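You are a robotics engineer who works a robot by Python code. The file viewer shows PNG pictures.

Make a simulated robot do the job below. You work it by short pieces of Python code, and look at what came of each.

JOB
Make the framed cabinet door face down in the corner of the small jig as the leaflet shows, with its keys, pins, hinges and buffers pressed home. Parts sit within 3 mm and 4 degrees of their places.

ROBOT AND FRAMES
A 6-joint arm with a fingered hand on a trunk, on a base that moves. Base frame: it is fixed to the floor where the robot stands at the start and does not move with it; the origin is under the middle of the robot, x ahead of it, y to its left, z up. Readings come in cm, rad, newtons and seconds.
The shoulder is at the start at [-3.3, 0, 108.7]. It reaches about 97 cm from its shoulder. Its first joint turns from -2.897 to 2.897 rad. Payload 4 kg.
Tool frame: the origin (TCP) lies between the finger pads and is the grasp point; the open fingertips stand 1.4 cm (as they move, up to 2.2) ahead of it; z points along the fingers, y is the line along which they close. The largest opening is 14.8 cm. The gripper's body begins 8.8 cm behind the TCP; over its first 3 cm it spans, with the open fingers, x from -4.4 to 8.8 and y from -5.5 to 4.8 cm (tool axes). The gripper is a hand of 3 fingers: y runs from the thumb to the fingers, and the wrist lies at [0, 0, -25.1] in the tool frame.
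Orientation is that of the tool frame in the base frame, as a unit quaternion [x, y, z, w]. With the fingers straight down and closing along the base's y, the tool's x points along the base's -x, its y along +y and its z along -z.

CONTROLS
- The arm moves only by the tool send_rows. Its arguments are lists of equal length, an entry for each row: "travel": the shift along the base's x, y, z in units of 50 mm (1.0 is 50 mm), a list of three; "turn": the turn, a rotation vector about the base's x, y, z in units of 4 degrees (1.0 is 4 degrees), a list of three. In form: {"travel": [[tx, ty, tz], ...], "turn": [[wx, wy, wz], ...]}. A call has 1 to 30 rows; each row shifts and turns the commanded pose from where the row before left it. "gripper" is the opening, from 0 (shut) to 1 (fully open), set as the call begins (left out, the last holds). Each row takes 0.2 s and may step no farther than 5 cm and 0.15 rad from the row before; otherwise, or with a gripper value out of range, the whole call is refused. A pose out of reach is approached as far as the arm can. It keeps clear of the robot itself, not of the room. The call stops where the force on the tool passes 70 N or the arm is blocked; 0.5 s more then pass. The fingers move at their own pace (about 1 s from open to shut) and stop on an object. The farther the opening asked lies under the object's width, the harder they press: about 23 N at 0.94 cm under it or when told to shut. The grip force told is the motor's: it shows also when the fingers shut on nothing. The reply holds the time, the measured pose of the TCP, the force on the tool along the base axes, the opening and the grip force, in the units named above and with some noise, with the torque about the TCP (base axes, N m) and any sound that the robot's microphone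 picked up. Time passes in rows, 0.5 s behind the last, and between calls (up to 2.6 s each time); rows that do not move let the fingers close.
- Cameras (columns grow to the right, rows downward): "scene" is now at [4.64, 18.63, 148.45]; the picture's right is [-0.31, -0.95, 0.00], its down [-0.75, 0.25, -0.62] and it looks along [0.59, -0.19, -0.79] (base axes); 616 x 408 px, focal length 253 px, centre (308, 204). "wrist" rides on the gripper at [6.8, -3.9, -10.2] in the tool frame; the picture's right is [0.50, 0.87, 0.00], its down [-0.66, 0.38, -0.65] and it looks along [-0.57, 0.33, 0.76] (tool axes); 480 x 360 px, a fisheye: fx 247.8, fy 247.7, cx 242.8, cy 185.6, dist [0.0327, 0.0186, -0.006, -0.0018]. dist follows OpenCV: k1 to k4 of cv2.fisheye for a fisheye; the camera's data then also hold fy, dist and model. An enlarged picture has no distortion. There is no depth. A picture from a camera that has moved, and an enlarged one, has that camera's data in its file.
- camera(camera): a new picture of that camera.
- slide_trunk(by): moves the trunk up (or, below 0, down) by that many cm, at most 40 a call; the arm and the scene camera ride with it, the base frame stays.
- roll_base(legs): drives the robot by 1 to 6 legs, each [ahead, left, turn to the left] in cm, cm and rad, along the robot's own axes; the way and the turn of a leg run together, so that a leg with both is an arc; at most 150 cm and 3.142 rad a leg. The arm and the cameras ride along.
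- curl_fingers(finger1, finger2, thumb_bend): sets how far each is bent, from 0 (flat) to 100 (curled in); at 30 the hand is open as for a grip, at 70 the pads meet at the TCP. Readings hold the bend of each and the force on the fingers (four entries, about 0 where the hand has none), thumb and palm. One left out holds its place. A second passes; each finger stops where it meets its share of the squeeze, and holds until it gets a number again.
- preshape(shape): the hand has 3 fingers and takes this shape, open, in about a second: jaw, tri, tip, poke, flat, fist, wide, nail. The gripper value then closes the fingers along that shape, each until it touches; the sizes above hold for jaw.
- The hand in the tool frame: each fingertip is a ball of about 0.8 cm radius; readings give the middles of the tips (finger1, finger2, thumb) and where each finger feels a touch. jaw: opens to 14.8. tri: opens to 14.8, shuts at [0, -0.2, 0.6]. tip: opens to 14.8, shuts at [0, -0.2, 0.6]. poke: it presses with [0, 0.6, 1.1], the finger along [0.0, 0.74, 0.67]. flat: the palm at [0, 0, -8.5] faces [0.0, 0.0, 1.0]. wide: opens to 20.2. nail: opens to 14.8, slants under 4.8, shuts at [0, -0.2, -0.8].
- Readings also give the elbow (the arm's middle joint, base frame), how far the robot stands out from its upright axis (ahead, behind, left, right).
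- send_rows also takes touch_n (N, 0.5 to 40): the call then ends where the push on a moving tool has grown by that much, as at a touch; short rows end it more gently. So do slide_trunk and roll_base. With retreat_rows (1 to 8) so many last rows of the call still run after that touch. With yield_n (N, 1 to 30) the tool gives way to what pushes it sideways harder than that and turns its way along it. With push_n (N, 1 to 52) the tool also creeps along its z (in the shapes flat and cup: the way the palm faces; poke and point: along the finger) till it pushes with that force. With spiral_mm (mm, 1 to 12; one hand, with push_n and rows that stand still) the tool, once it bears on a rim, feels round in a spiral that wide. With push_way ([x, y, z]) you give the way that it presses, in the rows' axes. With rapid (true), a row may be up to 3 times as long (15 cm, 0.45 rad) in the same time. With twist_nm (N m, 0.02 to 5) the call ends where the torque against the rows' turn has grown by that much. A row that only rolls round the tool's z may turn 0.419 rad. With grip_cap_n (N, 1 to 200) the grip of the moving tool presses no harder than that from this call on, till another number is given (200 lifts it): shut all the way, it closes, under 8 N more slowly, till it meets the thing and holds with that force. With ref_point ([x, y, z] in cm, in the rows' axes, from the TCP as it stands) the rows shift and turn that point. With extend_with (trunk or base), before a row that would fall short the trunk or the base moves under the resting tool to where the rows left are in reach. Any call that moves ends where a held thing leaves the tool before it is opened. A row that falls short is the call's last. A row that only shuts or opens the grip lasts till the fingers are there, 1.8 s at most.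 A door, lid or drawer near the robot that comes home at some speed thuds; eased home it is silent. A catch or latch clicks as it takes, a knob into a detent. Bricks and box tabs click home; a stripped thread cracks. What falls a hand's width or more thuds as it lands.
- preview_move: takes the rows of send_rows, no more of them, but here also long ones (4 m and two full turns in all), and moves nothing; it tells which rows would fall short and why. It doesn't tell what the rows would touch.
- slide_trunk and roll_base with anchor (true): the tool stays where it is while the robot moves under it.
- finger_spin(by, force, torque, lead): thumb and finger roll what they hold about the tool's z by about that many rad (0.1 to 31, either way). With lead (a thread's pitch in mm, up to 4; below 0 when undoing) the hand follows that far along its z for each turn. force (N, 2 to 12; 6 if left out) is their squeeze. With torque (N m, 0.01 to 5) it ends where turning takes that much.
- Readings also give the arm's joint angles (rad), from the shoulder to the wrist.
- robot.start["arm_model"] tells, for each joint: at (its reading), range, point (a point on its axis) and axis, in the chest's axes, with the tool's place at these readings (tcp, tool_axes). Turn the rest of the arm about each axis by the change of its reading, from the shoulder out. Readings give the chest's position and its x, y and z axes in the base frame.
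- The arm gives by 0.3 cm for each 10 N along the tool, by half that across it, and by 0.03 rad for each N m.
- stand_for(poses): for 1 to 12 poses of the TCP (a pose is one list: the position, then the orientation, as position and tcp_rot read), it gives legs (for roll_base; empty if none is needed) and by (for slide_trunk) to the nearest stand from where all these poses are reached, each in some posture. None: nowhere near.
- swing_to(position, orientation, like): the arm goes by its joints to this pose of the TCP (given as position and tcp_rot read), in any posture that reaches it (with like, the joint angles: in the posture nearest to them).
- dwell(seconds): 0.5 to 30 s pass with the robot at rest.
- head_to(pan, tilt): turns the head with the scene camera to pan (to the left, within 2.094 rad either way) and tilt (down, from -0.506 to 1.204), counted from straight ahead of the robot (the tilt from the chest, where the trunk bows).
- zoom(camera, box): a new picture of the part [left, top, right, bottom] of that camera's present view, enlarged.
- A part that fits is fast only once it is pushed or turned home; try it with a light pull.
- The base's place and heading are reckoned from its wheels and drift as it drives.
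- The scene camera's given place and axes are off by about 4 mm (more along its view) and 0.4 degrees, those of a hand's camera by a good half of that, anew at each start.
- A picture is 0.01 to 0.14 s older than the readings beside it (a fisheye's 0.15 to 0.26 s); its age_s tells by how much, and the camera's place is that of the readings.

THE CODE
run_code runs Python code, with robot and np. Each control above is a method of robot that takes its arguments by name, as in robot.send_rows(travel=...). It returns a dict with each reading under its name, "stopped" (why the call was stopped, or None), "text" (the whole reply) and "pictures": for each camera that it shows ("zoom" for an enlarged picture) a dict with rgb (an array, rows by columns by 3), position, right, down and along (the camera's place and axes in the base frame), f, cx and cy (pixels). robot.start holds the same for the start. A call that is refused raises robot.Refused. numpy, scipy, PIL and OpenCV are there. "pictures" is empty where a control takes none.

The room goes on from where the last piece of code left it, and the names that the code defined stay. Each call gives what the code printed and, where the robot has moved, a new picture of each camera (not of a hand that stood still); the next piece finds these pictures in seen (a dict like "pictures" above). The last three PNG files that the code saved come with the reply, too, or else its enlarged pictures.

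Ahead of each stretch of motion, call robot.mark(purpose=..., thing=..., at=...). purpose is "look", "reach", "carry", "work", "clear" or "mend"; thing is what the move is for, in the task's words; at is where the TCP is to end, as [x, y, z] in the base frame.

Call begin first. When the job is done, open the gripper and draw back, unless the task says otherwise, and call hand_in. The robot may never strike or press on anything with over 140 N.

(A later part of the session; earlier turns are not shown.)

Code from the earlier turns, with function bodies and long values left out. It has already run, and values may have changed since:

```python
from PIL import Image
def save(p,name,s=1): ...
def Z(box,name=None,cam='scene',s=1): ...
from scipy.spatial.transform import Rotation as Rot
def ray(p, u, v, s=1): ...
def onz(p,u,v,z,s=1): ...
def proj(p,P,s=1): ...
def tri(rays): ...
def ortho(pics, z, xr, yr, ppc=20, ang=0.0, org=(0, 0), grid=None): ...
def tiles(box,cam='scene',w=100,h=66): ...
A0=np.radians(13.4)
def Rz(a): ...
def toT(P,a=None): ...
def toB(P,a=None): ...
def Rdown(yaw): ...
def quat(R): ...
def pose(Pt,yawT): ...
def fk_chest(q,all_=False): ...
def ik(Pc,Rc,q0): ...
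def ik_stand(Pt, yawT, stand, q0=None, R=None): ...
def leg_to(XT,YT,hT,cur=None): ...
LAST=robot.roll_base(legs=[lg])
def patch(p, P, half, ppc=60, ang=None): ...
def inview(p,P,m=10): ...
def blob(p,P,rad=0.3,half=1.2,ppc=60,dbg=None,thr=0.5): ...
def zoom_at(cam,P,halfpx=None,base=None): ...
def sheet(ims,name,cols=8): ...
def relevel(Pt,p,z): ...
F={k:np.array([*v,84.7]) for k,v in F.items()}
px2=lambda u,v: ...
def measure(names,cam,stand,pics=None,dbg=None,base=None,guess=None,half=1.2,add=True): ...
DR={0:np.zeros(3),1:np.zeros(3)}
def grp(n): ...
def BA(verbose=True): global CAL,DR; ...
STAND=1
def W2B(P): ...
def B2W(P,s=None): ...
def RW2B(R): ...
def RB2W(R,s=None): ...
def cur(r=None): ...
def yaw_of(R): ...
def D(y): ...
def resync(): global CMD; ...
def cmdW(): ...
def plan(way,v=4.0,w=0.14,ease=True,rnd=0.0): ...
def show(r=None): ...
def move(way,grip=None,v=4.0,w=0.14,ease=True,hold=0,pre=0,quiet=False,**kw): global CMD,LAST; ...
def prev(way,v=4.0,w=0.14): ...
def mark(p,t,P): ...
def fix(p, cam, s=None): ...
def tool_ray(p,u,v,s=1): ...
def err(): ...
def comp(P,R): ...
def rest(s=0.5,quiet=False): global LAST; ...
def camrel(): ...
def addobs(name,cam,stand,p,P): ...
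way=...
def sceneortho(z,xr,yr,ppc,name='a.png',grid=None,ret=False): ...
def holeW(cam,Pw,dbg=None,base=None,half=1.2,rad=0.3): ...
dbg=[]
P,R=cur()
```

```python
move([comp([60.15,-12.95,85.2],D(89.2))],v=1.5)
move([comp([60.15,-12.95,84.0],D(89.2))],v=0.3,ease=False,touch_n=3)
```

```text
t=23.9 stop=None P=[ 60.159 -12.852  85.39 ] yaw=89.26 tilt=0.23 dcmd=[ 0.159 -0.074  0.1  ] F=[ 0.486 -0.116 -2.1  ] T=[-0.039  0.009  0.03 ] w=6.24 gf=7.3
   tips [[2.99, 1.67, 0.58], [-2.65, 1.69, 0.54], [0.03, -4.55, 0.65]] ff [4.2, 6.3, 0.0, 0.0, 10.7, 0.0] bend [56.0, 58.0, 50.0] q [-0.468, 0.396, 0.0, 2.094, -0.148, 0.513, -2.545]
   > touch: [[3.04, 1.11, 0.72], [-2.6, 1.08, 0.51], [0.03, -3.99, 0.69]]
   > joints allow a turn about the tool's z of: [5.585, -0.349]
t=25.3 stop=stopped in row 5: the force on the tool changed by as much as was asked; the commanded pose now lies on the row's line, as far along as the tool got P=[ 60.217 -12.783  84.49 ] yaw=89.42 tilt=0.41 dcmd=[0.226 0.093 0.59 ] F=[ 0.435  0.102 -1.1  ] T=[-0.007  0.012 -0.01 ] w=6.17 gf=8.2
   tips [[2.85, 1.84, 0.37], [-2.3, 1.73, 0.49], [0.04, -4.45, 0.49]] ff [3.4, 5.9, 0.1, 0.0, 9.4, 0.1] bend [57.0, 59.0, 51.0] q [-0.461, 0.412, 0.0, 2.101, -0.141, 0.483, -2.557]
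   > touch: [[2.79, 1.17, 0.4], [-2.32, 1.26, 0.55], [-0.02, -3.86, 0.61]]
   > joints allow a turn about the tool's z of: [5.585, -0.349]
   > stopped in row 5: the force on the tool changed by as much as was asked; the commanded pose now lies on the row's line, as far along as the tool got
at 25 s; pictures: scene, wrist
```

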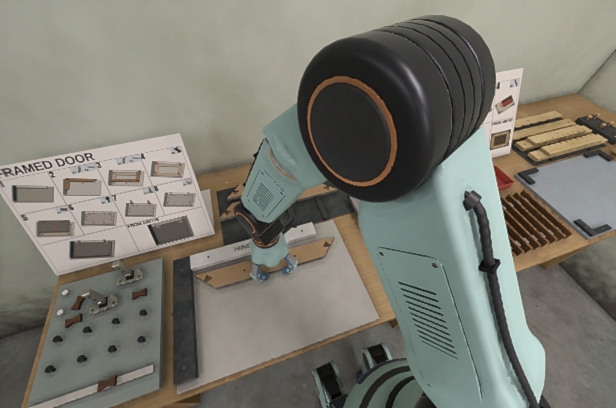

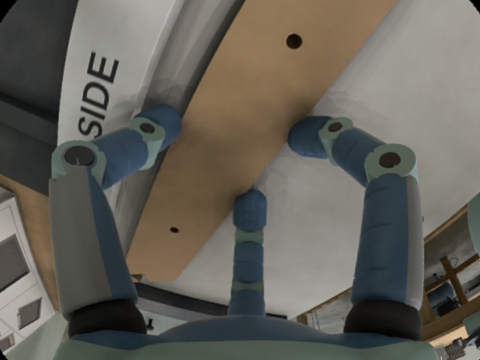

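```python
def goto(P,R=None,**kw):
    resync();return move([(P,R)],**kw)
def rel(d,**kw):
    return move([(cmdW()[0]+np.array(d,float),None)],**kw)
mark('work','long frame bar',[63.3,-12.2,85.4])
rel([0,0,1.9],grip=7.9/14.8,pre=3,v=1.5,quiet=True)
goto([60.8,-12.7,86.1],D(89.5),grip=2.4/14.8,hold=2)
rel([0,0,-1.2],v=0.25,ease=False,touch_n=4)
sceneortho(84.15,(50,74),(-36,14),24,grid=2)
```

```text
t=28.5 stop=None P=[ 60.85  -12.759  86.12 ] yaw=89.26 tilt=0.16 dcmd=[ 0.05  -0.059  0.02 ] F=[-0.093 -0.389  0.   ] T=[-0.024 -0.015 -0.02 ] w=2.74 gf=3.7
   tips [[1.95, 1.07, 0.57], [-2.05, 1.16, 0.62], [-0.04, -2.26, 0.63]] ff [0.0, 0.1, 0.1, 0.0, 0.0, 0.0] bend [62.0, 62.0, 63.0] q [-0.464, 0.389, 0.0, 2.073, -0.14, 0.541, -2.557]
   > mean force: [-0.04, 0.25, -0.1]
   > joints allow a turn about the tool's z of: [5.585, -0.349]
t=29.9 stop=stopped in row 5: the force on the tool changed by as much as was asked; the commanded pose now lies on the row's line, as far along as the tool got P=[ 60.834 -12.694  85.47 ] yaw=89.26 tilt=0.00 dcmd=[0.034 0.006 0.57 ] F=[ 0.815 -1.325  1.   ] T=[ 0.02  -0.046 -0.01 ] w=2.37 gf=0.0
   tips [[1.8, 1.04, 0.63], [-1.8, 0.97, 0.65], [0.03, -2.01, 0.62]] ff [0.1, 0.0, 0.0, 0.0, 1.1, 0.0] bend [63.0, 63.0, 64.0] q [-0.461, 0.403, 0.0, 2.072, -0.145, 0.525, -2.555]
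   > touch: [-, -, [0.01, -2.26, 1.57]]
   > joints allow a turn about the tool's z of: [5.585, -0.349]
   > stopped in row 5: the force on the tool changed by as much as was asked; the commanded pose now lies on the row's line, as far along as the tool got
at 30 s; pictures: scene, wrist, a.png
```

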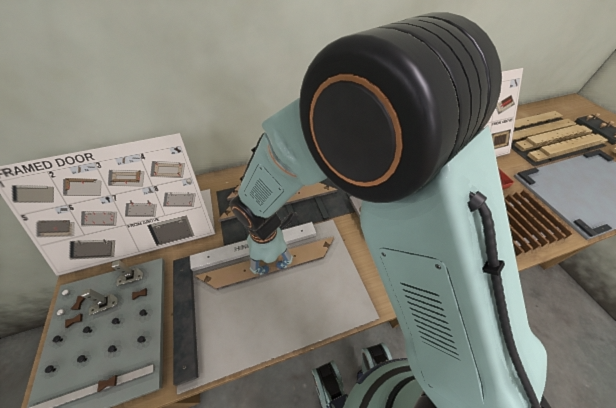

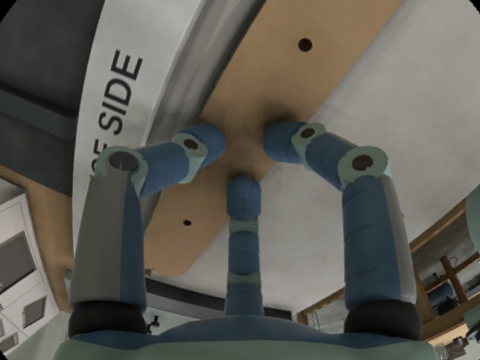

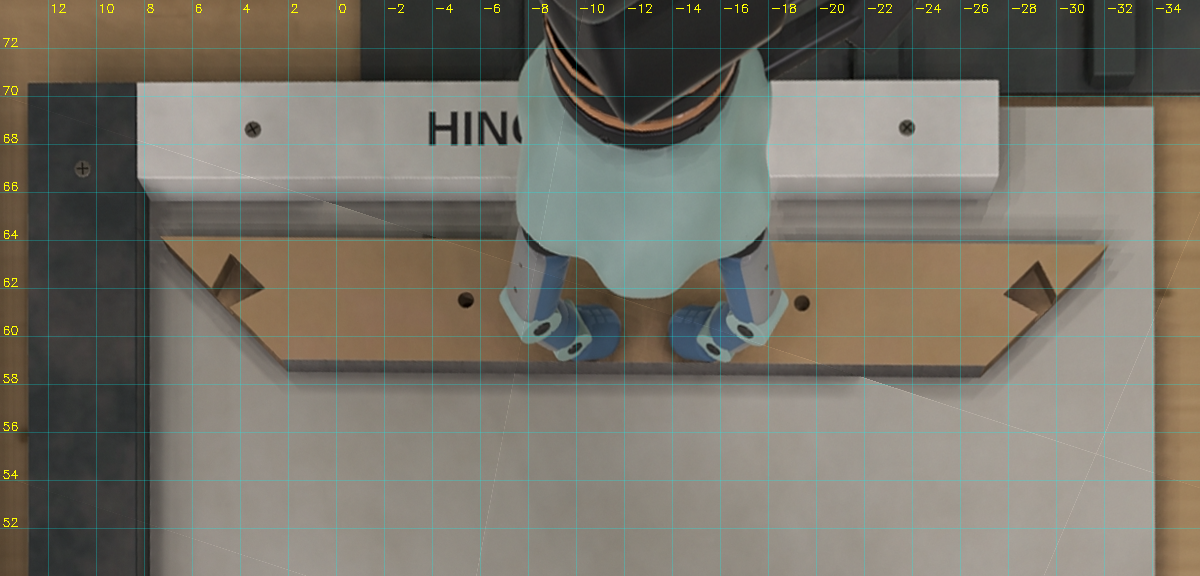

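```python
P0=cmdW()[0]
move([(P0+[2.3,0.6,0],None),(P0+[2.85,1.15,0],None)],v=0.5,pre=2,push_n=5)
sceneortho(84.0,(50,74),(-36,14),24,grid=2)
```

```text
t=32.4 stop=None P=[ 63.631 -11.787  85.56 ] yaw=89.26 tilt=0.26 dcmd=[-0.054 -0.243  0.09 ] F=[-1.932 -0.773  5.5  ] T=[-0.059  0.055  0.01 ] w=2.36 gf=0.0
   tips [[1.8, 1.04, 0.63], [-1.74, 0.82, 0.62], [0.03, -2.01, 0.62]] ff [4.6, 0.6, 0.1, 0.0, 0.1, 0.1] bend [63.0, 64.0, 63.0] q [-0.457, 0.454, 0.0, 1.965, -0.133, 0.585, -2.573]
   > touch: [[1.73, 0.86, 1.49], [-1.62, 0.95, 1.46], -]
   > joints allow a turn about the tool's z of: [5.585, -0.349]
at 32 s; pictures: scene, wrist, a.png
```

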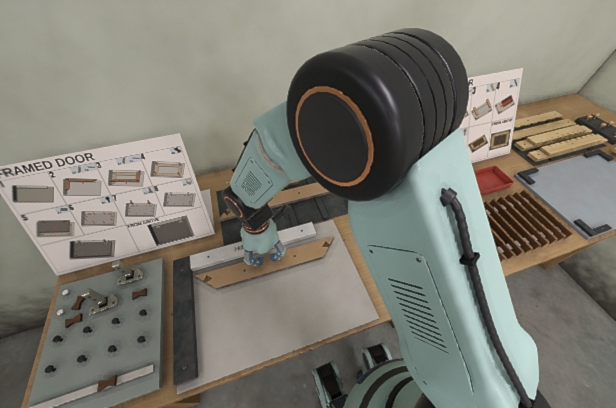

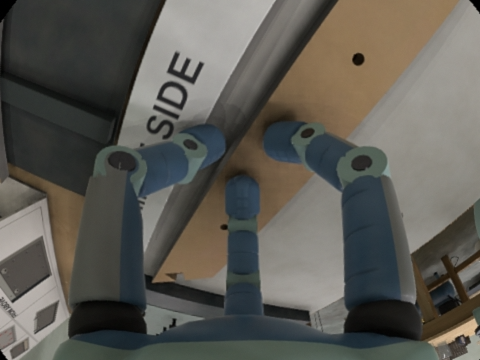

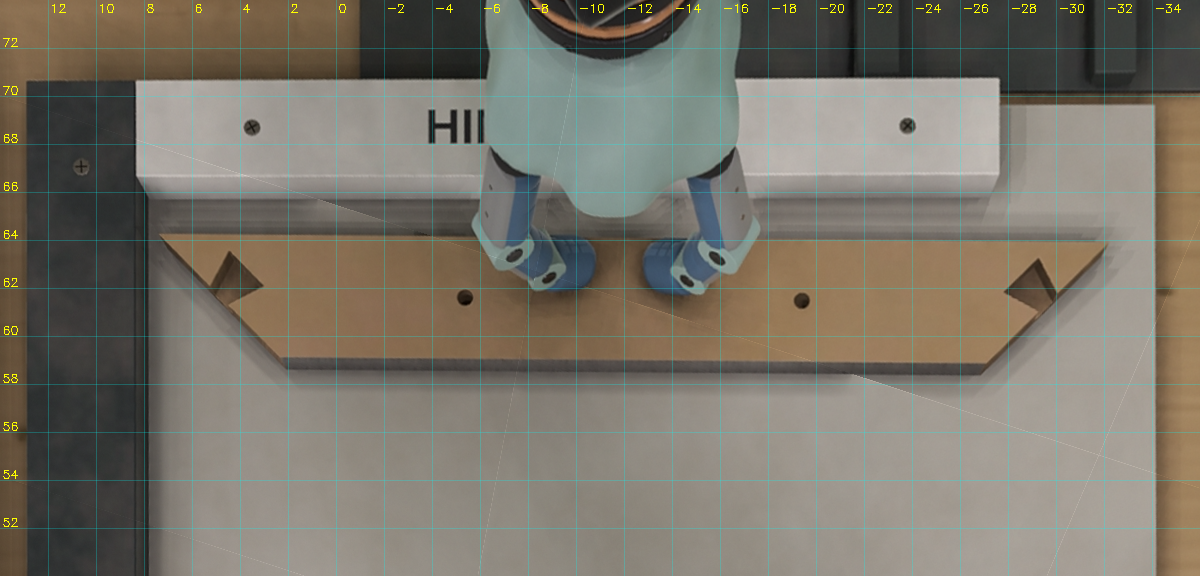

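```python
def Rax(ax,deg): return Rot.from_rotvec(np.radians(deg)*np.array(ax,float)/np.linalg.norm(ax)).as_matrix()
mark('mend','long frame bar',[62.5,-11.5,85.2])
Rp=Rax([0,1,0],-20)@D(90);Mt=np.array([0,2.0,0.62])
def at_M(M,R,m): return np.array(M,float)-R@m
resync();P0=cur()[0]
move([(P0+[0,0,1.0],None)],v=1.5,quiet=True)
move([(at_M([57.6,-12.8,86.0],Rp,Mt),Rp),(at_M([57.5,-12.8,84.6],Rp,Mt),Rp)],grip=6.4/14.8,v=2.0)
def tips():
    P,R=cur();return np.array([P+R@np.array(t) for t in LAST['fingertips']])
print(tips())
```

```text
t=34.5 stop=None P=[ 59.139 -12.732  85.51 ] yaw=90.28 tilt=20.28 dcmd=[-0.028  0.068 -0.357] F=[-0.56   0.236  1.1  ] T=[-0.002 -0.01   0.   ] w=6.35 gf=0.1
   tips [[3.49, 2.0, 0.61], [-3.48, 1.93, 0.59], [-0.04, -3.94, 0.63]] ff [0.0, 0.0, 0.0, 0.0, 0.1, 0.0] bend [52.0, 53.0, 53.0] q [-0.595, 0.316, 0.0, 2.374, -1.539, 0.278, -1.084]
   > joints allow a turn about the tool's z of: [4.014, -1.92]
[[ 57.494 -16.229  84.238]
 [ 57.514  -9.259  84.294]
 [ 63.053 -12.672  86.285]]
at 34 s; pictures: scene, wrist
```

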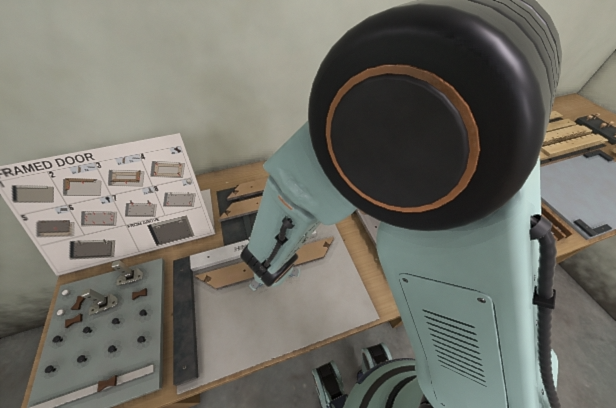

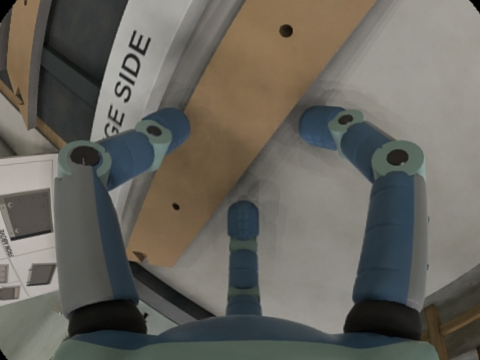

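```python
mark('work','long frame bar',[62.6,-11.3,85.1])
resync();P0=cur()[0]
move([(P0+[0.4,0.1,-0.5],None),(P0+[3.9,1.7,-0.5],None)],v=0.5,ease=False,touch_n=7)
print(tips())
sceneortho(84.0,(50,74),(-36,14),24,grid=2)
```

```text
t=36.8 stop=stopped in row 9: the force on the tool changed by as much as was asked; the commanded pose now lies on the row's line, as far along as the tool got P=[ 62.1   -11.351  85.13 ] yaw=90.31 tilt=20.26 dcmd=[-0.939 -0.319  0.12 ] F=[-1.232 -0.426  0.4  ] T=[0.012 0.007 0.05 ] w=6.41 gf=0.0
   tips [[3.45, 1.96, 0.5], [-3.48, 1.93, 0.59], [-0.04, -3.94, 0.63]] ff [0.7, 0.4, 0.1, 0.0, 0.0, 0.1] bend [53.0, 53.0, 53.0] q [-0.578, 0.374, 0.0, 2.271, -1.382, 0.274, -1.26]
   > touch: [[3.39, 1.27, 0.72], [-3.47, 1.3, 0.82], -]
   > joints allow a turn about the tool's z of: [4.189, -1.745]
   > stopped in row 9: the force on the tool changed by as much as was asked; the commanded pose now lies on the row's line, as far along as the tool got
[[ 60.452 -14.81   83.985]
 [ 60.476  -7.88   83.905]
 [ 66.014 -11.29   85.903]]
at 37 s; pictures: scene, wrist, a.png
```

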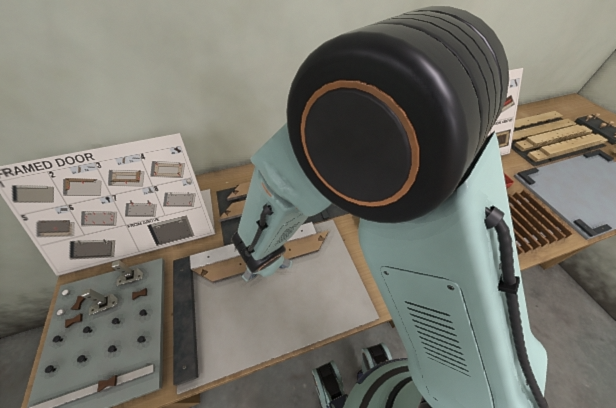

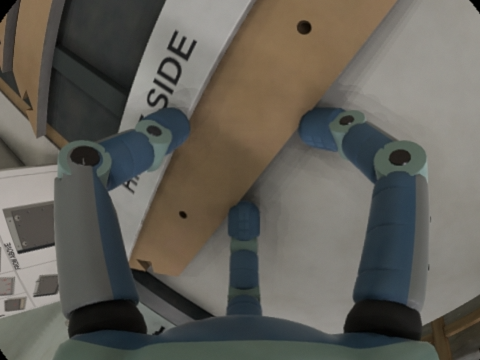

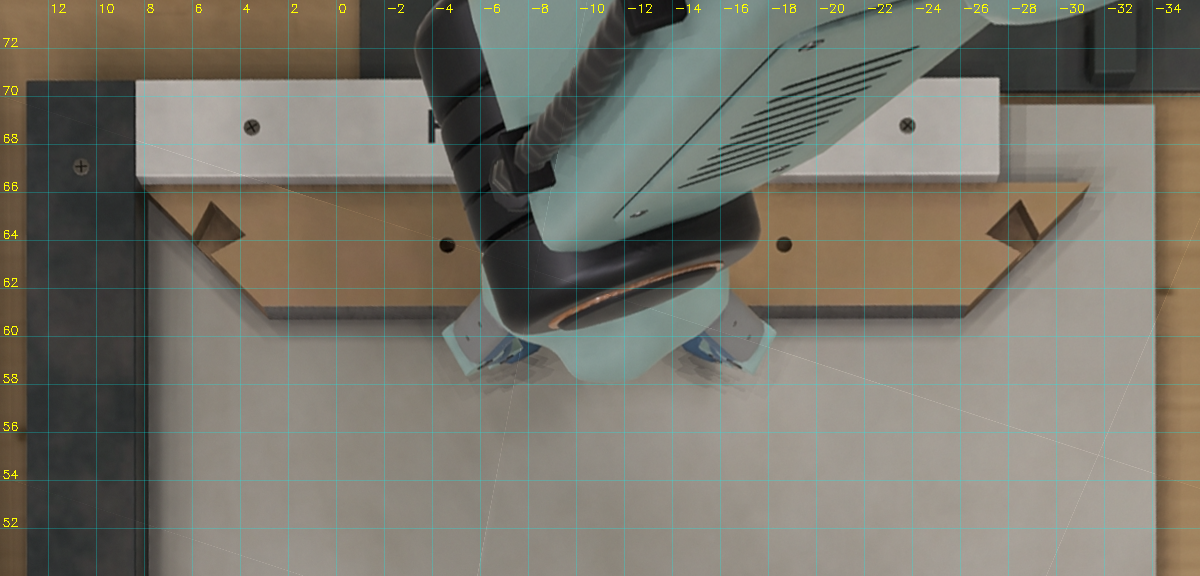

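```python
mark('reach','short frame bar',[91.6,-16.4,84.9])
resync();P0=cur()[0]
way=[(P0+[-0.6,0,1.5],None),([64,-12,91],Rax([0,1,0],-6)@D(70)),([76,-15,93],D(-10)),([88,-16.4,91],D(-80)),([91.5,-16.4,87.5],D(-90))]
prev(way)
move(way,grip=8.3/14.8,hold=2);camrel()
dbg=[];print(measure(['S1a','S1b','L2a','L2b','S2a','S2b','wsR','wsL'],'wrist',1,None,dbg,add=False));sheet(dbg,'a.png')
```

```text
25 every row is in reach
fingertips at the last pose, as now bent (base frame): [[94.0, 9.1, 87.1], [95.6, 2.4, 87.0], [89.0, 4.4, 87.0]]
t=42.6 stop=None P=[ 91.586 -16.514  87.49 ] yaw=-89.75 tilt=0.16 dcmd=[ 0.086 -0.114 -0.01 ] F=[ 0.074 -0.12   0.   ] T=[-0.002 -0.051 -0.01 ] w=8.33 gf=0.0
   tips [[4.32, 2.48, 0.66], [-4.31, 2.53, 0.58], [0.0, -4.94, 0.56]] ff [0.0, 0.0, 0.0, 0.1, 0.0, 0.0] bend [48.0, 47.0, 48.0] q [-0.222, 1.098, 0.0, 0.545, -0.033, 1.34, 0.218]
   > mean force: [0.1, -0.17, 0.07]
   > joints allow a turn about the tool's z of: [2.793, -3.142]
[  6.911  -3.8   -10.302] [ 0.499  0.867 -0.001] [-0.657  0.377 -0.653] [-0.565  0.326  0.758] 0.196 [87.6  10.95 97.81] [ 0.45  -0.47  -0.759] [92.92, 5.16, 87.49] [0.618, 0.786, 0.001, -0.001]
{'S1a': array([ 90.406, -12.354,  84.431]), 'S1b': array([ 90.451, -20.346,  84.431]), 'L2a': array([ 82.836, -12.9  ,  84.431])}
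at 43 s; pictures: scene, wrist, a.png
```

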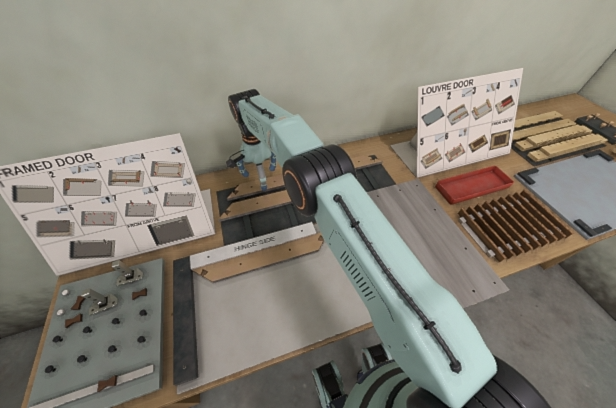

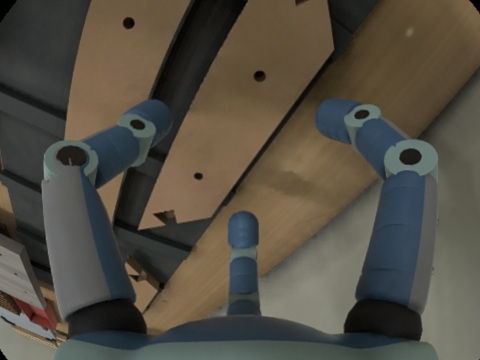

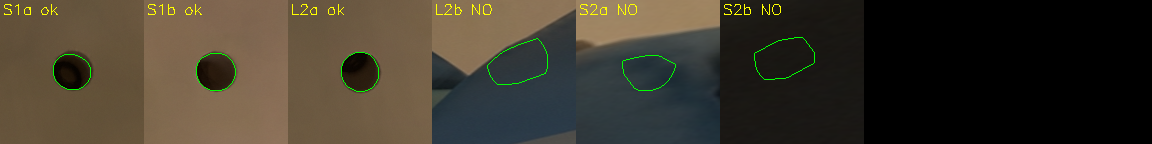

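```python
NCAM=np.array([6.8,-3.9,-10.2])
C_T=np.array([[0.5,0.866025,0],[-0.6544,0.3778,-0.655],[-0.5672,0.3276,0.7556]]).T
def tcpC(p=None,s=None):
    p=robot.camera(camera='wrist')['pictures']['wrist'] if p is None else p
    Rc=np.array([p['right'],p['down'],p['along']]).T
    Rb=Rot.from_matrix(Rc@np.linalg.inv(C_T)).as_matrix()
    return B2W(np.array(p['position'])-Rb@NCAM,s),RB2W(Rb,s)
def gotoC(P,R=None,via=(),**kw):
    # shift so that the camera-implied TCP arrives at P
    resync();Pc,Rc=tcpC();Pm,Rm=cur()
    way=[(np.array(p,float)-Pc+Pm,None if r is None else r@Rc.T@Rm) for p,r in list(via)+[(P,R)]]
    r=move(way,**kw)
    Pc,Rc=tcpC();print('   tcpC',Pc,'yaw %.2f'%yaw_of(Rc),'zaxis',Rc[:,2])
    return r
measure(['S1a','S1b','L2a'],'wrist',1,None)
print(tcpC())
gotoC([91.62,-16.3,84.9],v=0.8,touch_n=3)
if not LAST['stopped']: move([],grip=0.0,hold=5,grip_cap_n=8)
```

```text
(array([ 91.665, -16.378,  87.568]), array([[-0.003,  1.   , -0.001],
       [ 1.   ,  0.003,  0.006],
       [ 0.006, -0.001, -1.   ]]))
t=44.2 stop=None P=[ 91.539 -16.236  84.8  ] yaw=-89.75 tilt=0.16 dcmd=[-0.001  0.2   -0.022] F=[0.  0.  0.7] T=[0.034 0.013 0.01 ] w=8.33 gf=0.0
   tips [[4.32, 2.48, 0.66], [-4.31, 2.53, 0.58], [0.0, -4.94, 0.56]] ff [0.0, 0.0, 0.1, 0.0, 0.1, 0.0] bend [48.0, 47.0, 48.0] q [-0.223, 1.124, 0.0, 0.567, -0.033, 1.292, 0.22]
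   > joints allow a turn about the tool's z of: [2.793, -3.142]
   tcpC [ 91.591 -16.422  84.857] yaw -89.78 zaxis [-0.002  0.006 -1.   ]
t=46.0 stop=None P=[ 91.537 -16.246  84.81 ] yaw=-89.75 tilt=0.26 dcmd=[-0.004  0.19  -0.012] F=[-0.028  0.315 -0.2  ] T=[-0.005 -0.019 -0.01 ] w=6.4 gf=7.8
   tips [[2.93, 1.9, 0.43], [-2.74, 1.87, 0.44], [-0.03, -4.25, 0.62]] ff [4.2, 5.4, 0.1, 0.0, 9.4, 0.1] bend [56.0, 56.0, 51.0] q [-0.222, 1.124, 0.0, 0.567, -0.033, 1.292, 0.22]
   > mean force: [-0.04, -0.05, 0.07]
   > touch: [[2.89, 1.27, 0.51], [-2.83, 1.41, 0.51], [-0.07, -3.78, 0.57]]
   > joints allow a turn about the tool's z of: [2.793, -3.142]
at 46 s; pictures: scene, wrist, 312_zoom.png, 313_zoom.png, 314_zoom.png
```

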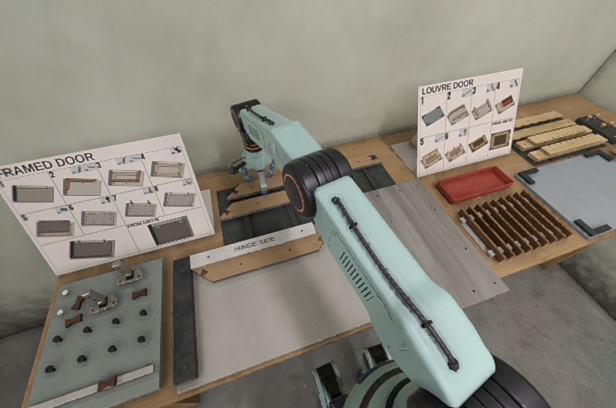

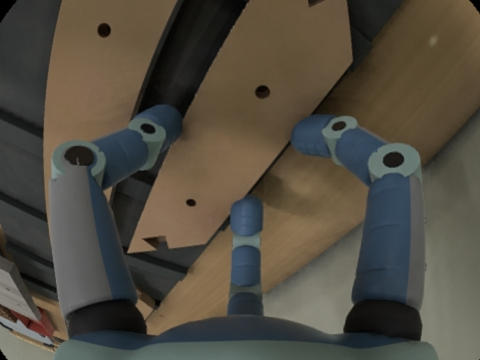

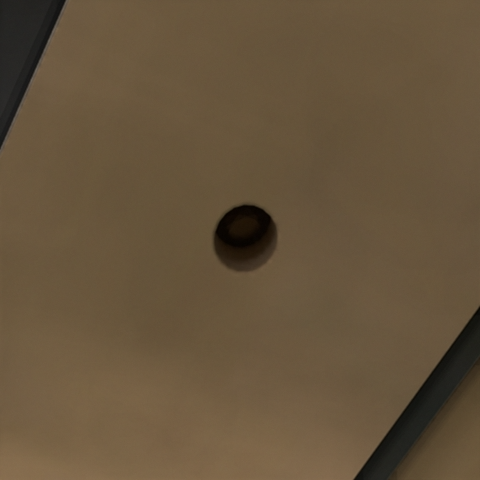

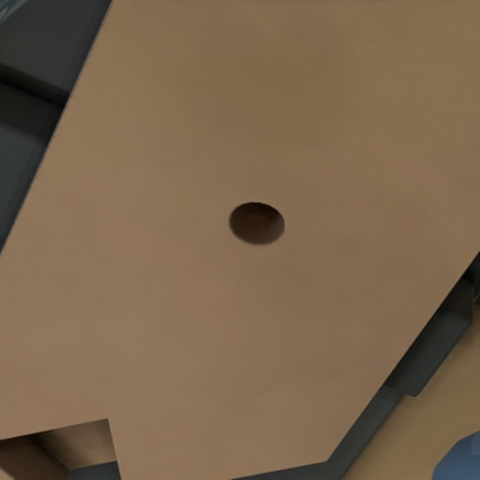

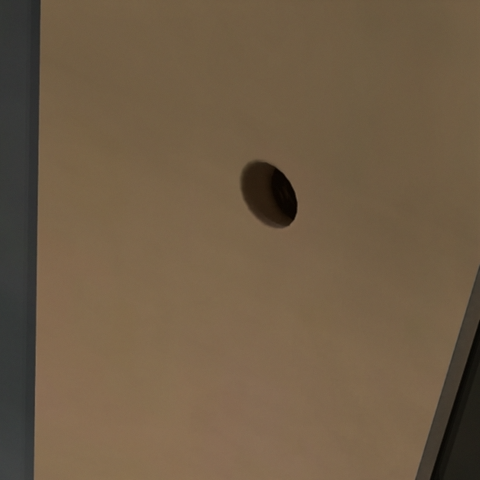

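```python
resync();P0=cur()[0]
way=[(P0+[-0.3,0,3.5],None),([84,-14.5,90.5],D(-95)),([60,-3,90.5],D(-165)),([51.2,1.9,87.3],D(-180))]
prev(way)
print(LAST['elbow'],B2W(LAST['elbow']),LAST['stands out'])
```

```text
16 every row is in reach
fingertips at the last pose, as now bent (base frame): [[52.6, 12.5, 86.9], [47.0, 11.2, 86.9], [48.4, 17.9, 86.8]]
[62.25, -9.7, 115.8] [ 58.307 -23.862 115.8  ] [71.1, 29.7, 35.2, 26.0]
at 46 s; pictures: scene, wrist
```

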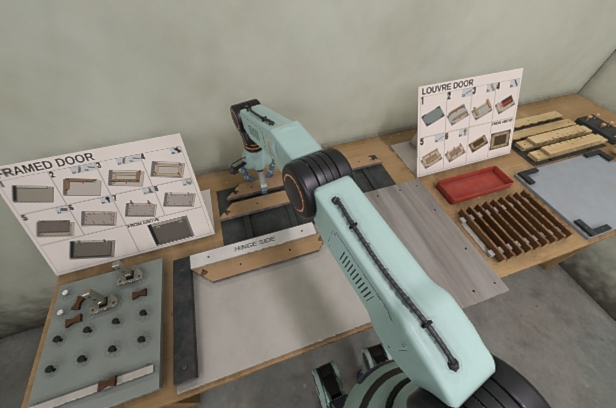

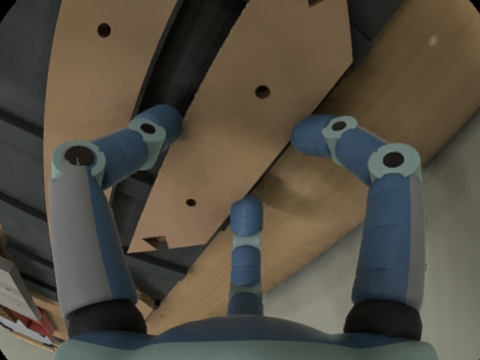

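```python
mark('carry','short frame bar',[51.1,1.9,84.4])
move(way,hold=2);print(tcpC(),B2W(LAST['elbow']))
```

```text
t=49.8 stop=None P=[51.2    1.927 87.49 ] yaw=179.70 tilt=0.23 dcmd=[0.    0.027 0.19 ] F=[-0.171  0.144 -1.2  ] T=[-0.017 -0.027 -0.03 ] w=6.34 gf=8.0
   tips [[3.08, 1.81, 0.69], [-2.83, 1.67, 0.48], [0.02, -4.48, 0.57]] ff [4.7, 5.9, 0.0, 0.0, 10.7, 0.0] bend [56.0, 57.0, 50.0] q [-0.869, 0.422, 0.0, 2.026, -0.213, 0.6, 2.609]
   > mean force: [-0.65, 0.07, -0.99]
   > touch: [[2.99, 1.15, 0.58], [-2.78, 1.13, 0.53], [0.06, -3.96, 0.56]]
   > joints allow a turn about the tool's z of: [0.349, -5.585]
(array([51.285,  1.907, 87.401]), array([[ 1.   , -0.006, -0.005],
       [-0.006, -1.   ,  0.001],
       [-0.005, -0.001, -1.   ]])) [ 39.004 -17.166 138.95 ]
at 50 s; pictures: scene, wrist
```

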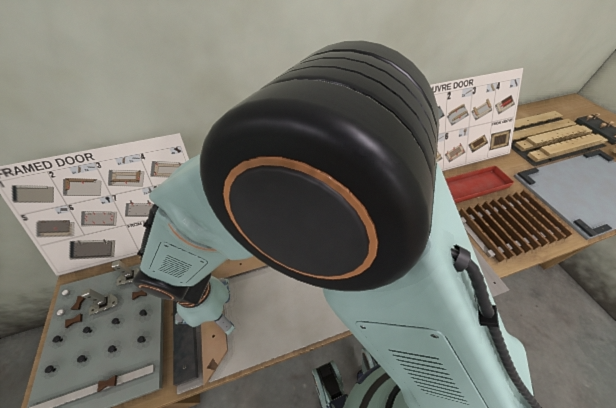

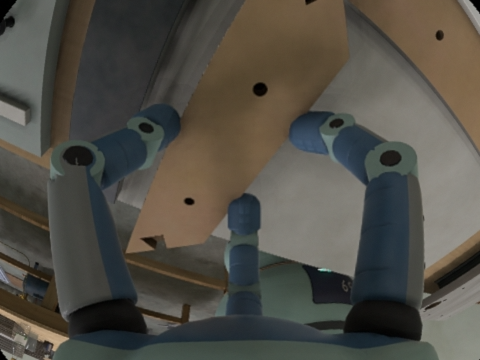

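```python
def raw(p,s=None):
    t=DR[STAND if s is None else s];R=Rz(t[2])@np.array([p['right'],p['down'],p['along']]).T
    q=dict(p);q.update(position=Rz(t[2])@np.array(p['position'])+[t[0],t[1],0],right=R[:,0],down=R[:,1],along=R[:,2]);return q
WF=raw
def wristortho(z,xr,yr,ppc,name='a.png',grid=None,zoom=True):
    b=robot.camera(camera='wrist')['pictures']['wrist'];pics=[WF(b)]
    if zoom:
        uv=proj(b,[W2B([x,y,z]) for x in np.linspace(*xr,4) for y in np.linspace(*yr,4)])
        x0,y0,x1,y1=max(0,uv[:,0].min()),max(0,uv[:,1].min()),min(480,uv[:,0].max()),min(360,uv[:,1].max())
        nx=int(np.ceil((x1-x0)/130));ny=int(np.ceil((y1-y0)/130))
        for i in range(nx):
            for j in range(ny):
                pics.append(WF(Z([x0+(x1-x0)*i/nx,y0+(y1-y0)*j/ny,x0+(x1-x0)*(i+1)/nx,y0+(y1-y0)*(j+1)/ny],cam='wrist')))
    im=ortho(pics,z,xr,yr,ppc,A0,grid=grid)
    if name: Image.fromarray(im).save(name)
    return im
def hole(Pw,cam='wrist',dbg=None,base=None,half=1.0,rad=0.31,thr=0.3):
    z=zoom_at(cam,W2B(Pw),base=base)
    if z is None: return None
    r=blob(WF(z) if cam=='wrist' else fix(z,cam),toB(Pw),rad=rad,dbg=dbg,half=half,thr=thr)
    if r is None or not(0.7*rad<r[1]<1.35*rad): return None
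    return toT(r[0])
dbg=[];P,R=tcpC()
for x in (4,-4): print(hole(P+R@[x,-1.4,0.4],dbg=dbg))
print('Ha',hole([63.8,-4.65,83.9],dbg=dbg))
F['Ha:']=np.array([63.8,-4.65,83.9]);sheet(dbg,'b.png')
wristortho(83.9,(38,70),(-10,16),30,grid=2);
```

```text
[55.354  3.329 86.982]
[47.39   3.417 87.021]
Ha [63.892 -4.377 83.9  ]
at 50 s; pictures: b.png, a.png
```

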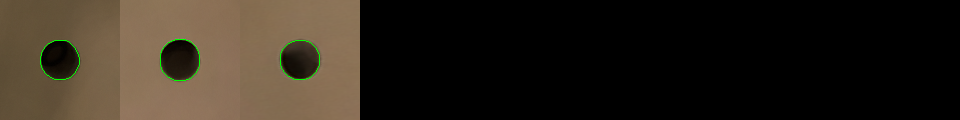

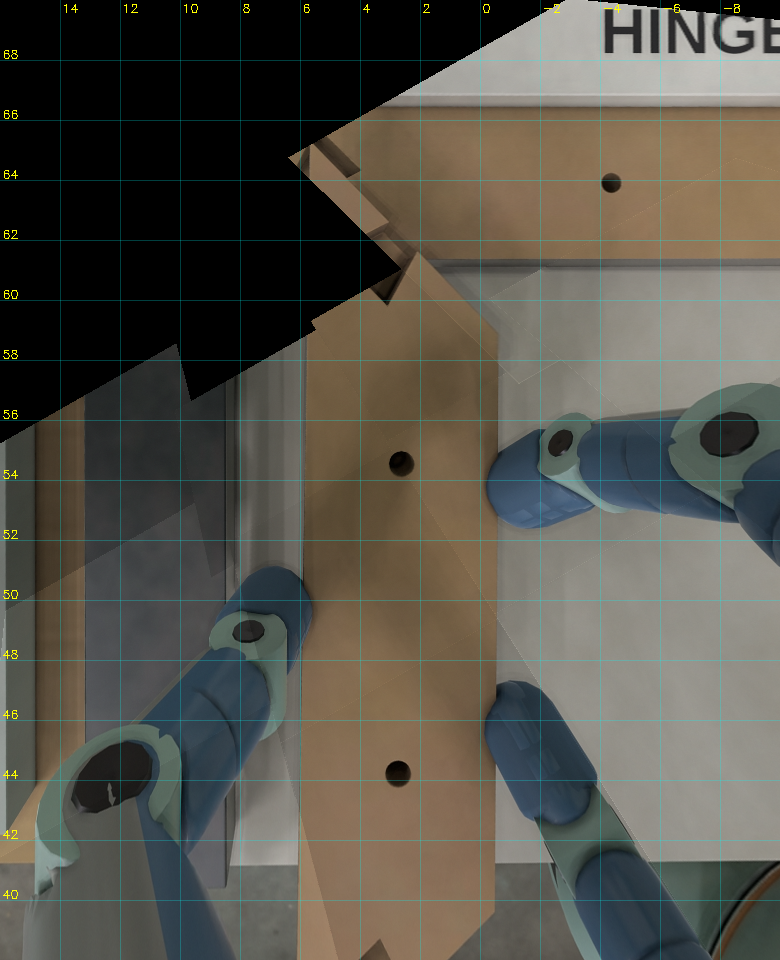

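```python
gotoC([51.0,1.9,85.2],D(-179.7),v=1.5,quiet=True)
rel([0,0,-1.3],v=0.3,ease=False,touch_n=3)
print(tcpC()[0])
```

```text
tcpC [51.018  1.824 85.225] yaw -179.72 zaxis [ 0.004 -0.004 -1.   ]
t=52.0 stop=stopped in row 5: the force on the tool changed by as much as was asked; the commanded pose now lies on the row's line, as far along as the tool got P=[50.854  1.855 84.48 ] yaw=-179.85 tilt=0.26 dcmd=[-0.061 -0.065  0.491] F=[ 0.82   0.421 -0.6  ] T=[-0.048 -0.03   0.03 ] w=6.36 gf=7.5
   tips [[3.08, 1.81, 0.69], [-2.83, 1.67, 0.48], [0.0, -4.53, 0.57]] ff [4.6, 5.9, 0.0, 0.1, 10.6, 0.1] bend [56.0, 57.0, 50.0] q [-0.871, 0.482, 0.0, 2.042, -0.257, 0.527, 2.648]
   > touch: [[2.97, 1.17, 0.62], [-2.85, 1.1, 0.44], [0.02, -4.04, 0.58]]
   > joints allow a turn about the tool's z of: [0.349, -5.585]
   > stopped in row 5: the force on the tool changed by as much as was asked; the commanded pose now lies on the row's line, as far along as the tool got
[50.986  1.821 84.404]
at 52 s; pictures: scene, wrist
```

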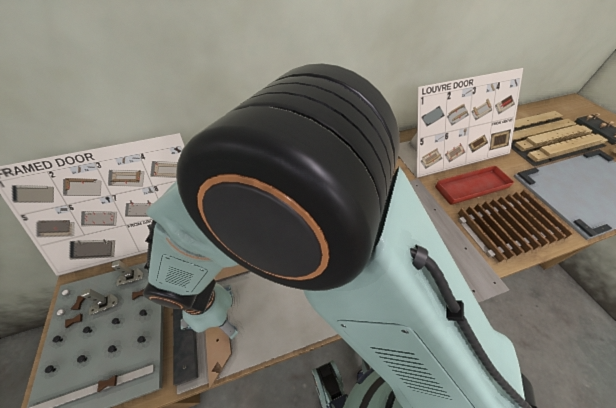

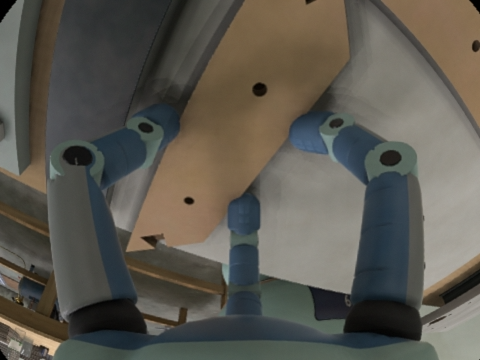

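```python
mark('work','short frame bar',[53.9,4.5,85.2])
resync();P0,R0=cur();Mt=np.array([0,2.37,0.62])
M0=P0+R0@Mt;R1=Rax([1,0,0],18)@R0
print(M0)
way=[(at_M(M0+[0,0,0.04],Rax([1,0,0],a)@R0,Mt),Rax([1,0,0],a)@R0) for a in (6,12,18)]
move(way,grip=7.9/14.8,pre=3,w=0.12)
print(tips())
resync();P0=cur()[0]
move([(P0+[0.2,0.45,0],None),(P0+[3.3,3.3,0],None)],v=0.55,ease=False,touch_n=6)
print(tips())
dbg=[]
for x in (57.8,49.8): print(hole([x,5.7,83.9],dbg=dbg,half=1.8))
print('Ha',hole([63.8,-4.4,83.9],dbg=dbg))
sheet(dbg,'b.png')
wristortho(83.9,(38,70),(-10,16),30,grid=2);
```

```text
[50.863 -0.516 83.866]
t=54.5 stop=None P=[50.876  1.644 85.23 ] yaw=-179.78 tilt=17.60 dcmd=[0.022 0.095 0.007] F=[-0.273  0.579  0.5  ] T=[-0.046  0.021  0.01 ] w=7.94 gf=0.1
   tips [[4.11, 2.39, 0.61], [-4.09, 2.5, 0.64], [0.03, -4.77, 0.61]] ff [0.0, 0.0, 0.0, 0.0, 0.0, 0.1] bend [49.0, 49.0, 49.0] q [-0.733, 0.391, 0.0, 2.232, 0.579, 0.229, 1.721]
   > joints allow a turn about the tool's z of: [1.222, -4.712]
[[54.996 -0.436 83.935]
 [46.796 -0.558 83.855]
 [50.889  6.376 86.091]]
t=56.8 stop=None P=[54.17   4.725 85.27 ] yaw=-179.80 tilt=17.50 dcmd=[-0.006 -0.219  0.04 ] F=[-1.478 -2.321  0.7  ] T=[-0.066  0.026 -0.03 ] w=8.01 gf=0.0
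   tips [[4.09, 2.55, 0.49], [-4.2, 2.53, 0.64], [0.03, -4.77, 0.61]] ff [2.0, 1.6, 0.0, 0.0, 0.1, 0.1] bend [49.0, 48.0, 49.0] q [-0.74, 0.461, 0.0, 2.079, 0.419, 0.305, 1.895]
   > touch: [[4.13, 1.92, 0.66], [-4.18, 1.89, 0.76], -]
   > joints allow a turn about the tool's z of: [1.047, -4.887]
[[58.268  2.455 84.036]
 [49.978  2.49  83.899]
 [54.183  9.458 86.123]]
[55.91   5.891 83.9  ]
[47.862  5.896 83.9  ]
Ha None
at 57 s; pictures: scene, wrist, b.png, a.png
```

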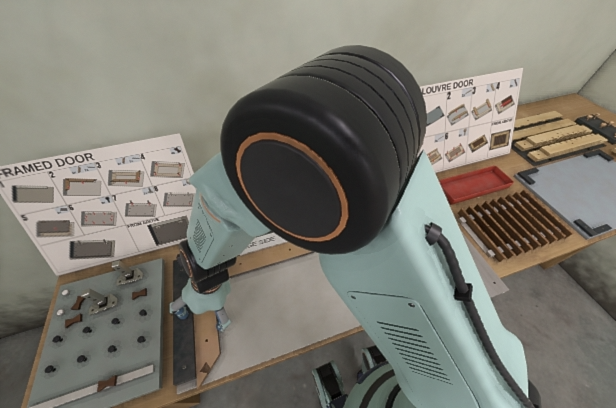

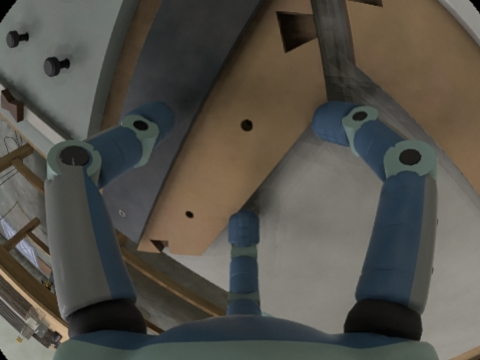

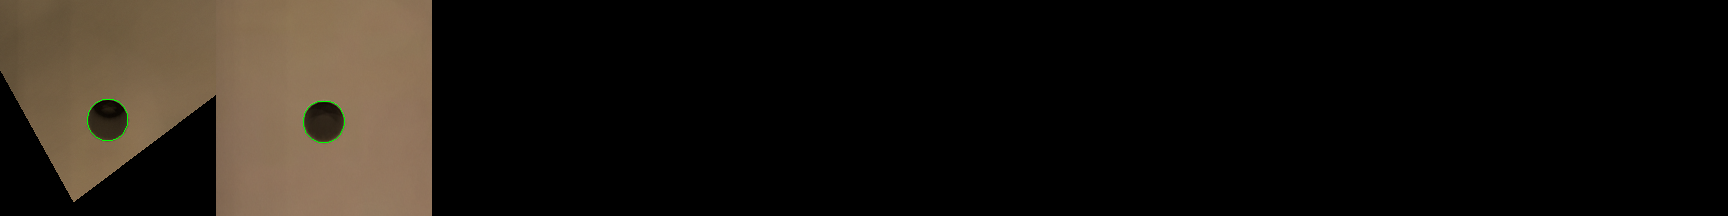

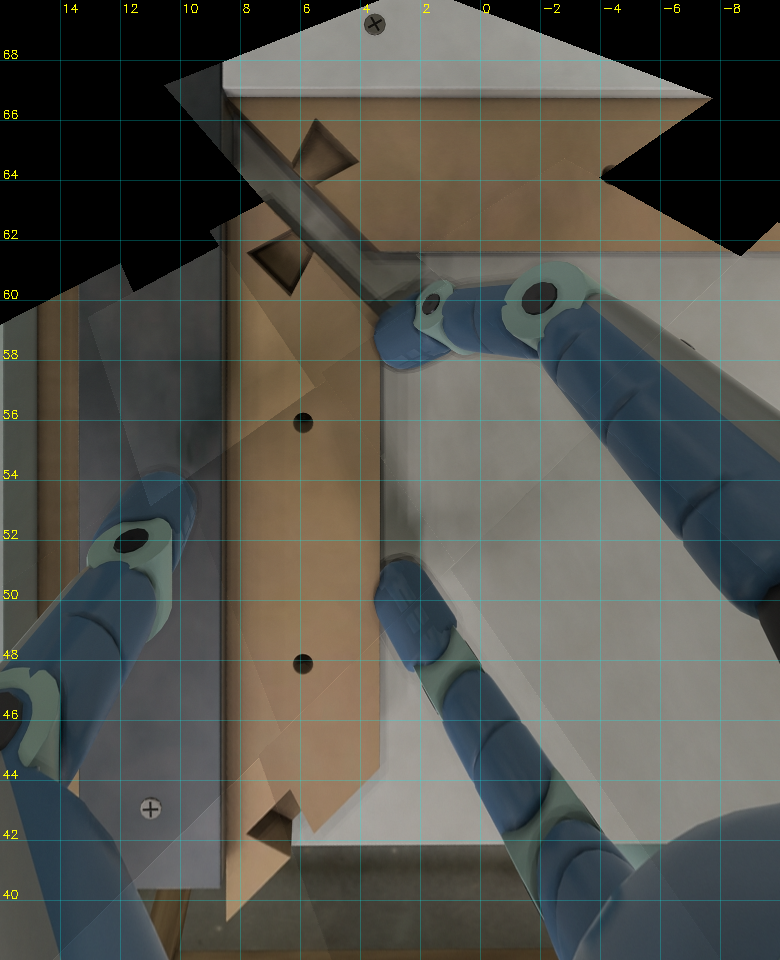

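```python
resync();P0,R0=cur();f2=np.array(LAST['fingertips'][1]);Z2=83.85
R1=Rax([0,0,1],-18)@R0
way=[(at_M([49.5,2.0,Z2],R0,f2),R0),(at_M([42.3,2.0,Z2],R1,f2),R1),(at_M([41.7,3.6,Z2],R1,f2),R1)]
prev(way,v=2.5)
move(way,v=2.5)
print(tips())
rel([4.0,0.15,0],v=0.5,ease=False,touch_n=5)
print(tips())
dbg=[]
for x in (58,50): print(hole([x,5.8,83.9],dbg=dbg,half=1.4))
sheet(dbg,'b.png')
wristortho(83.9,(38,70),(-10,16),30,grid=2);
```

```text
5 every row is in reach
fingertips at the last pose, as now bent (base frame): [[48.0, 12.6, 84.0], [39.7, 13.2, 83.8], [44.4, 19.9, 86.1]]
t=58.1 stop=None P=[46.367  4.507 85.23 ] yaw=162.53 tilt=18.07 dcmd=[-0.011  0.077  0.009] F=[-0.57   1.061 -0.5  ] T=[-0.009 -0.039 -0.02 ] w=7.91 gf=0.0
   tips [[4.1, 2.37, 0.67], [-4.14, 2.27, 0.49], [0.03, -4.77, 0.61]] ff [0.1, 0.1, 0.0, 0.0, 0.1, 0.1] bend [49.0, 49.0, 49.0] q [-0.923, 0.38, 0.0, 2.309, -0.225, 0.061, 2.991]
   > joints allow a turn about the tool's z of: [0.0, -6.283]
[[49.663  1.327 83.853]
 [41.815  3.836 84.065]
 [47.813  9.004 86.13 ]]
t=60.5 stop=stopped in row 9: the force on the tool changed by as much as was asked; the commanded pose now lies on the row's line, as far along as the tool got P=[49.502  4.634 85.16 ] yaw=162.49 tilt=18.07 dcmd=[-0.876  0.054 -0.061] F=[-4.387 -2.45   0.5  ] T=[-0.073  0.038  0.09 ] w=8.06 gf=0.0
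   tips [[4.1, 2.37, 0.67], [-4.33, 2.5, 0.66], [0.03, -4.77, 0.61]] ff [0.2, 4.9, 0.0, 0.0, 0.0, 0.0] bend [49.0, 47.0, 49.0] q [-0.86, 0.407, 0.0, 2.238, 0.103, 0.11, 2.604]
   > touch: [-, [-4.14, 2.18, 0.72], -]
   > joints allow a turn about the tool's z of: [0.349, -5.76]
   > stopped in row 9: the force on the tool changed by as much as was asked; the commanded pose now lies on the row's line, as far along as the tool got
[[52.795  1.458 83.767]
 [44.713  3.86  83.779]
 [50.948  9.131 86.059]]
None
[49.826  5.66  83.9  ]
at 61 s; pictures: scene, wrist, b.png, a.png
```

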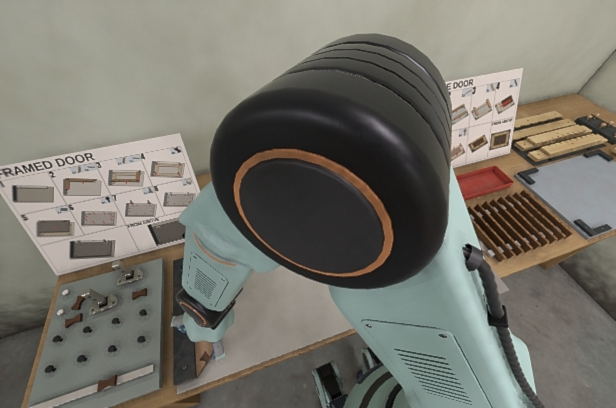

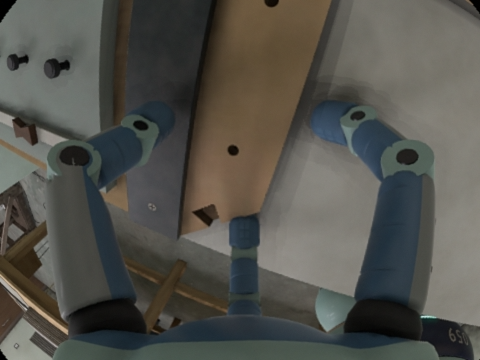

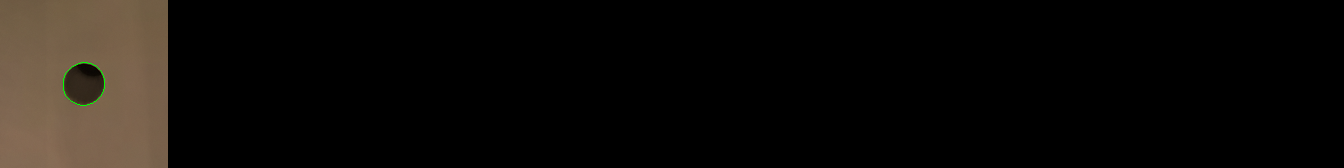

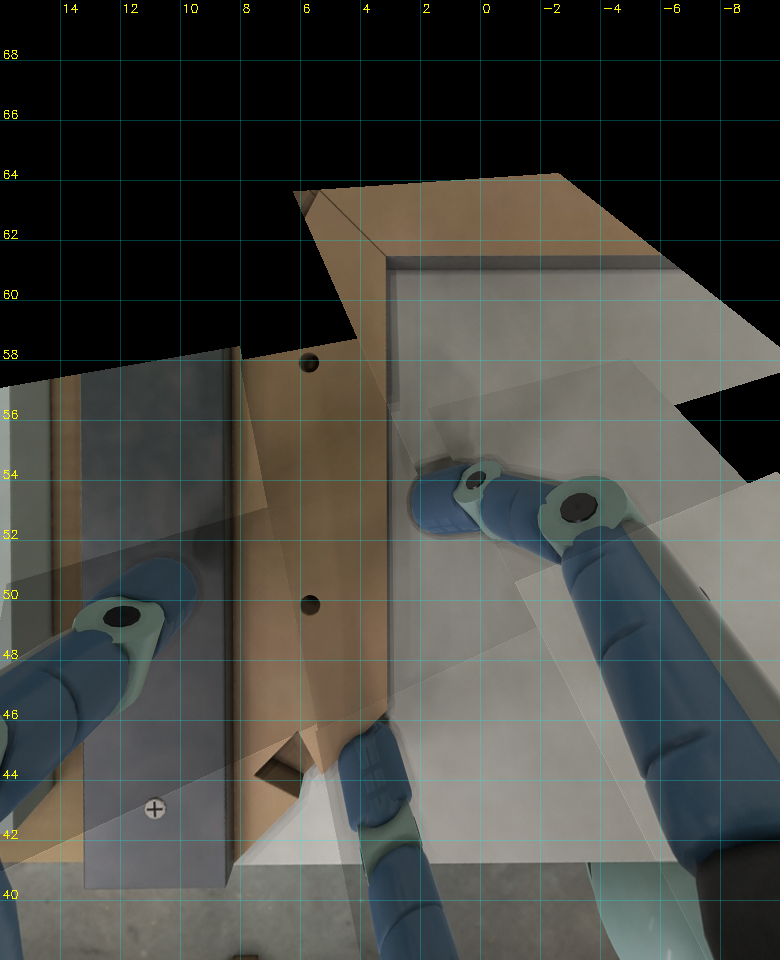

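```python
mark('reach','long frame bar',[84.05,-19.9,84.9])
resync();P0,R0=cur()
way=[(P0+[-0.6,-0.4,1.2],R0),([52,2,90],Rax([1,0,0],4)@D(-185)),([70,-10,91],D(-130)),([83.9,-19.8,87.5],D(-90))]
prev(way)
move(way,grip=8.8/14.8,hold=2);print(tcpC())
dbg=[];print([hole(F[n],dbg=dbg) for n in ('L2a','L2b')]);sheet(dbg,'b.png')
sceneortho(83.95,(38,72),(-36,14),24,grid=2)
```

```text
16 every row is in reach
fingertips at the last pose, as now bent (base frame): [[87.7, 4.8, 87.0], [89.8, -3.4, 86.9], [81.6, -0.9, 86.9]]
t=64.3 stop=None P=[ 84.079 -19.804  87.41 ] yaw=-90.08 tilt=0.62 dcmd=[ 0.179 -0.004 -0.09 ] F=[ 0.199 -0.459 -0.2  ] T=[ 0.01  -0.002 -0.01 ] w=8.76 gf=0.1
   tips [[4.49, 2.63, 0.59], [-4.46, 2.58, 0.6], [-0.05, -5.16, 0.63]] ff [0.1, 0.0, 0.1, 0.0, 0.0, 0.1] bend [47.0, 46.0, 46.0] q [-0.192, 0.761, 0.0, 1.234, -0.026, 0.979, 0.199]
   > mean force: [0.29, 0.28, -0.48]
   > joints allow a turn about the tool's z of: [2.793, -3.142]
(array([ 83.979, -19.91 ,  87.436]), array([[ 0.002,  1.   ,  0.005],
       [ 1.   , -0.002,  0.011],
       [ 0.011,  0.005, -1.   ]]))
[array([ 82.597, -12.951,  84.431]), array([ 82.634, -26.88 ,  84.431])]
at 64 s; pictures: scene, wrist, b.png, a.png
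```

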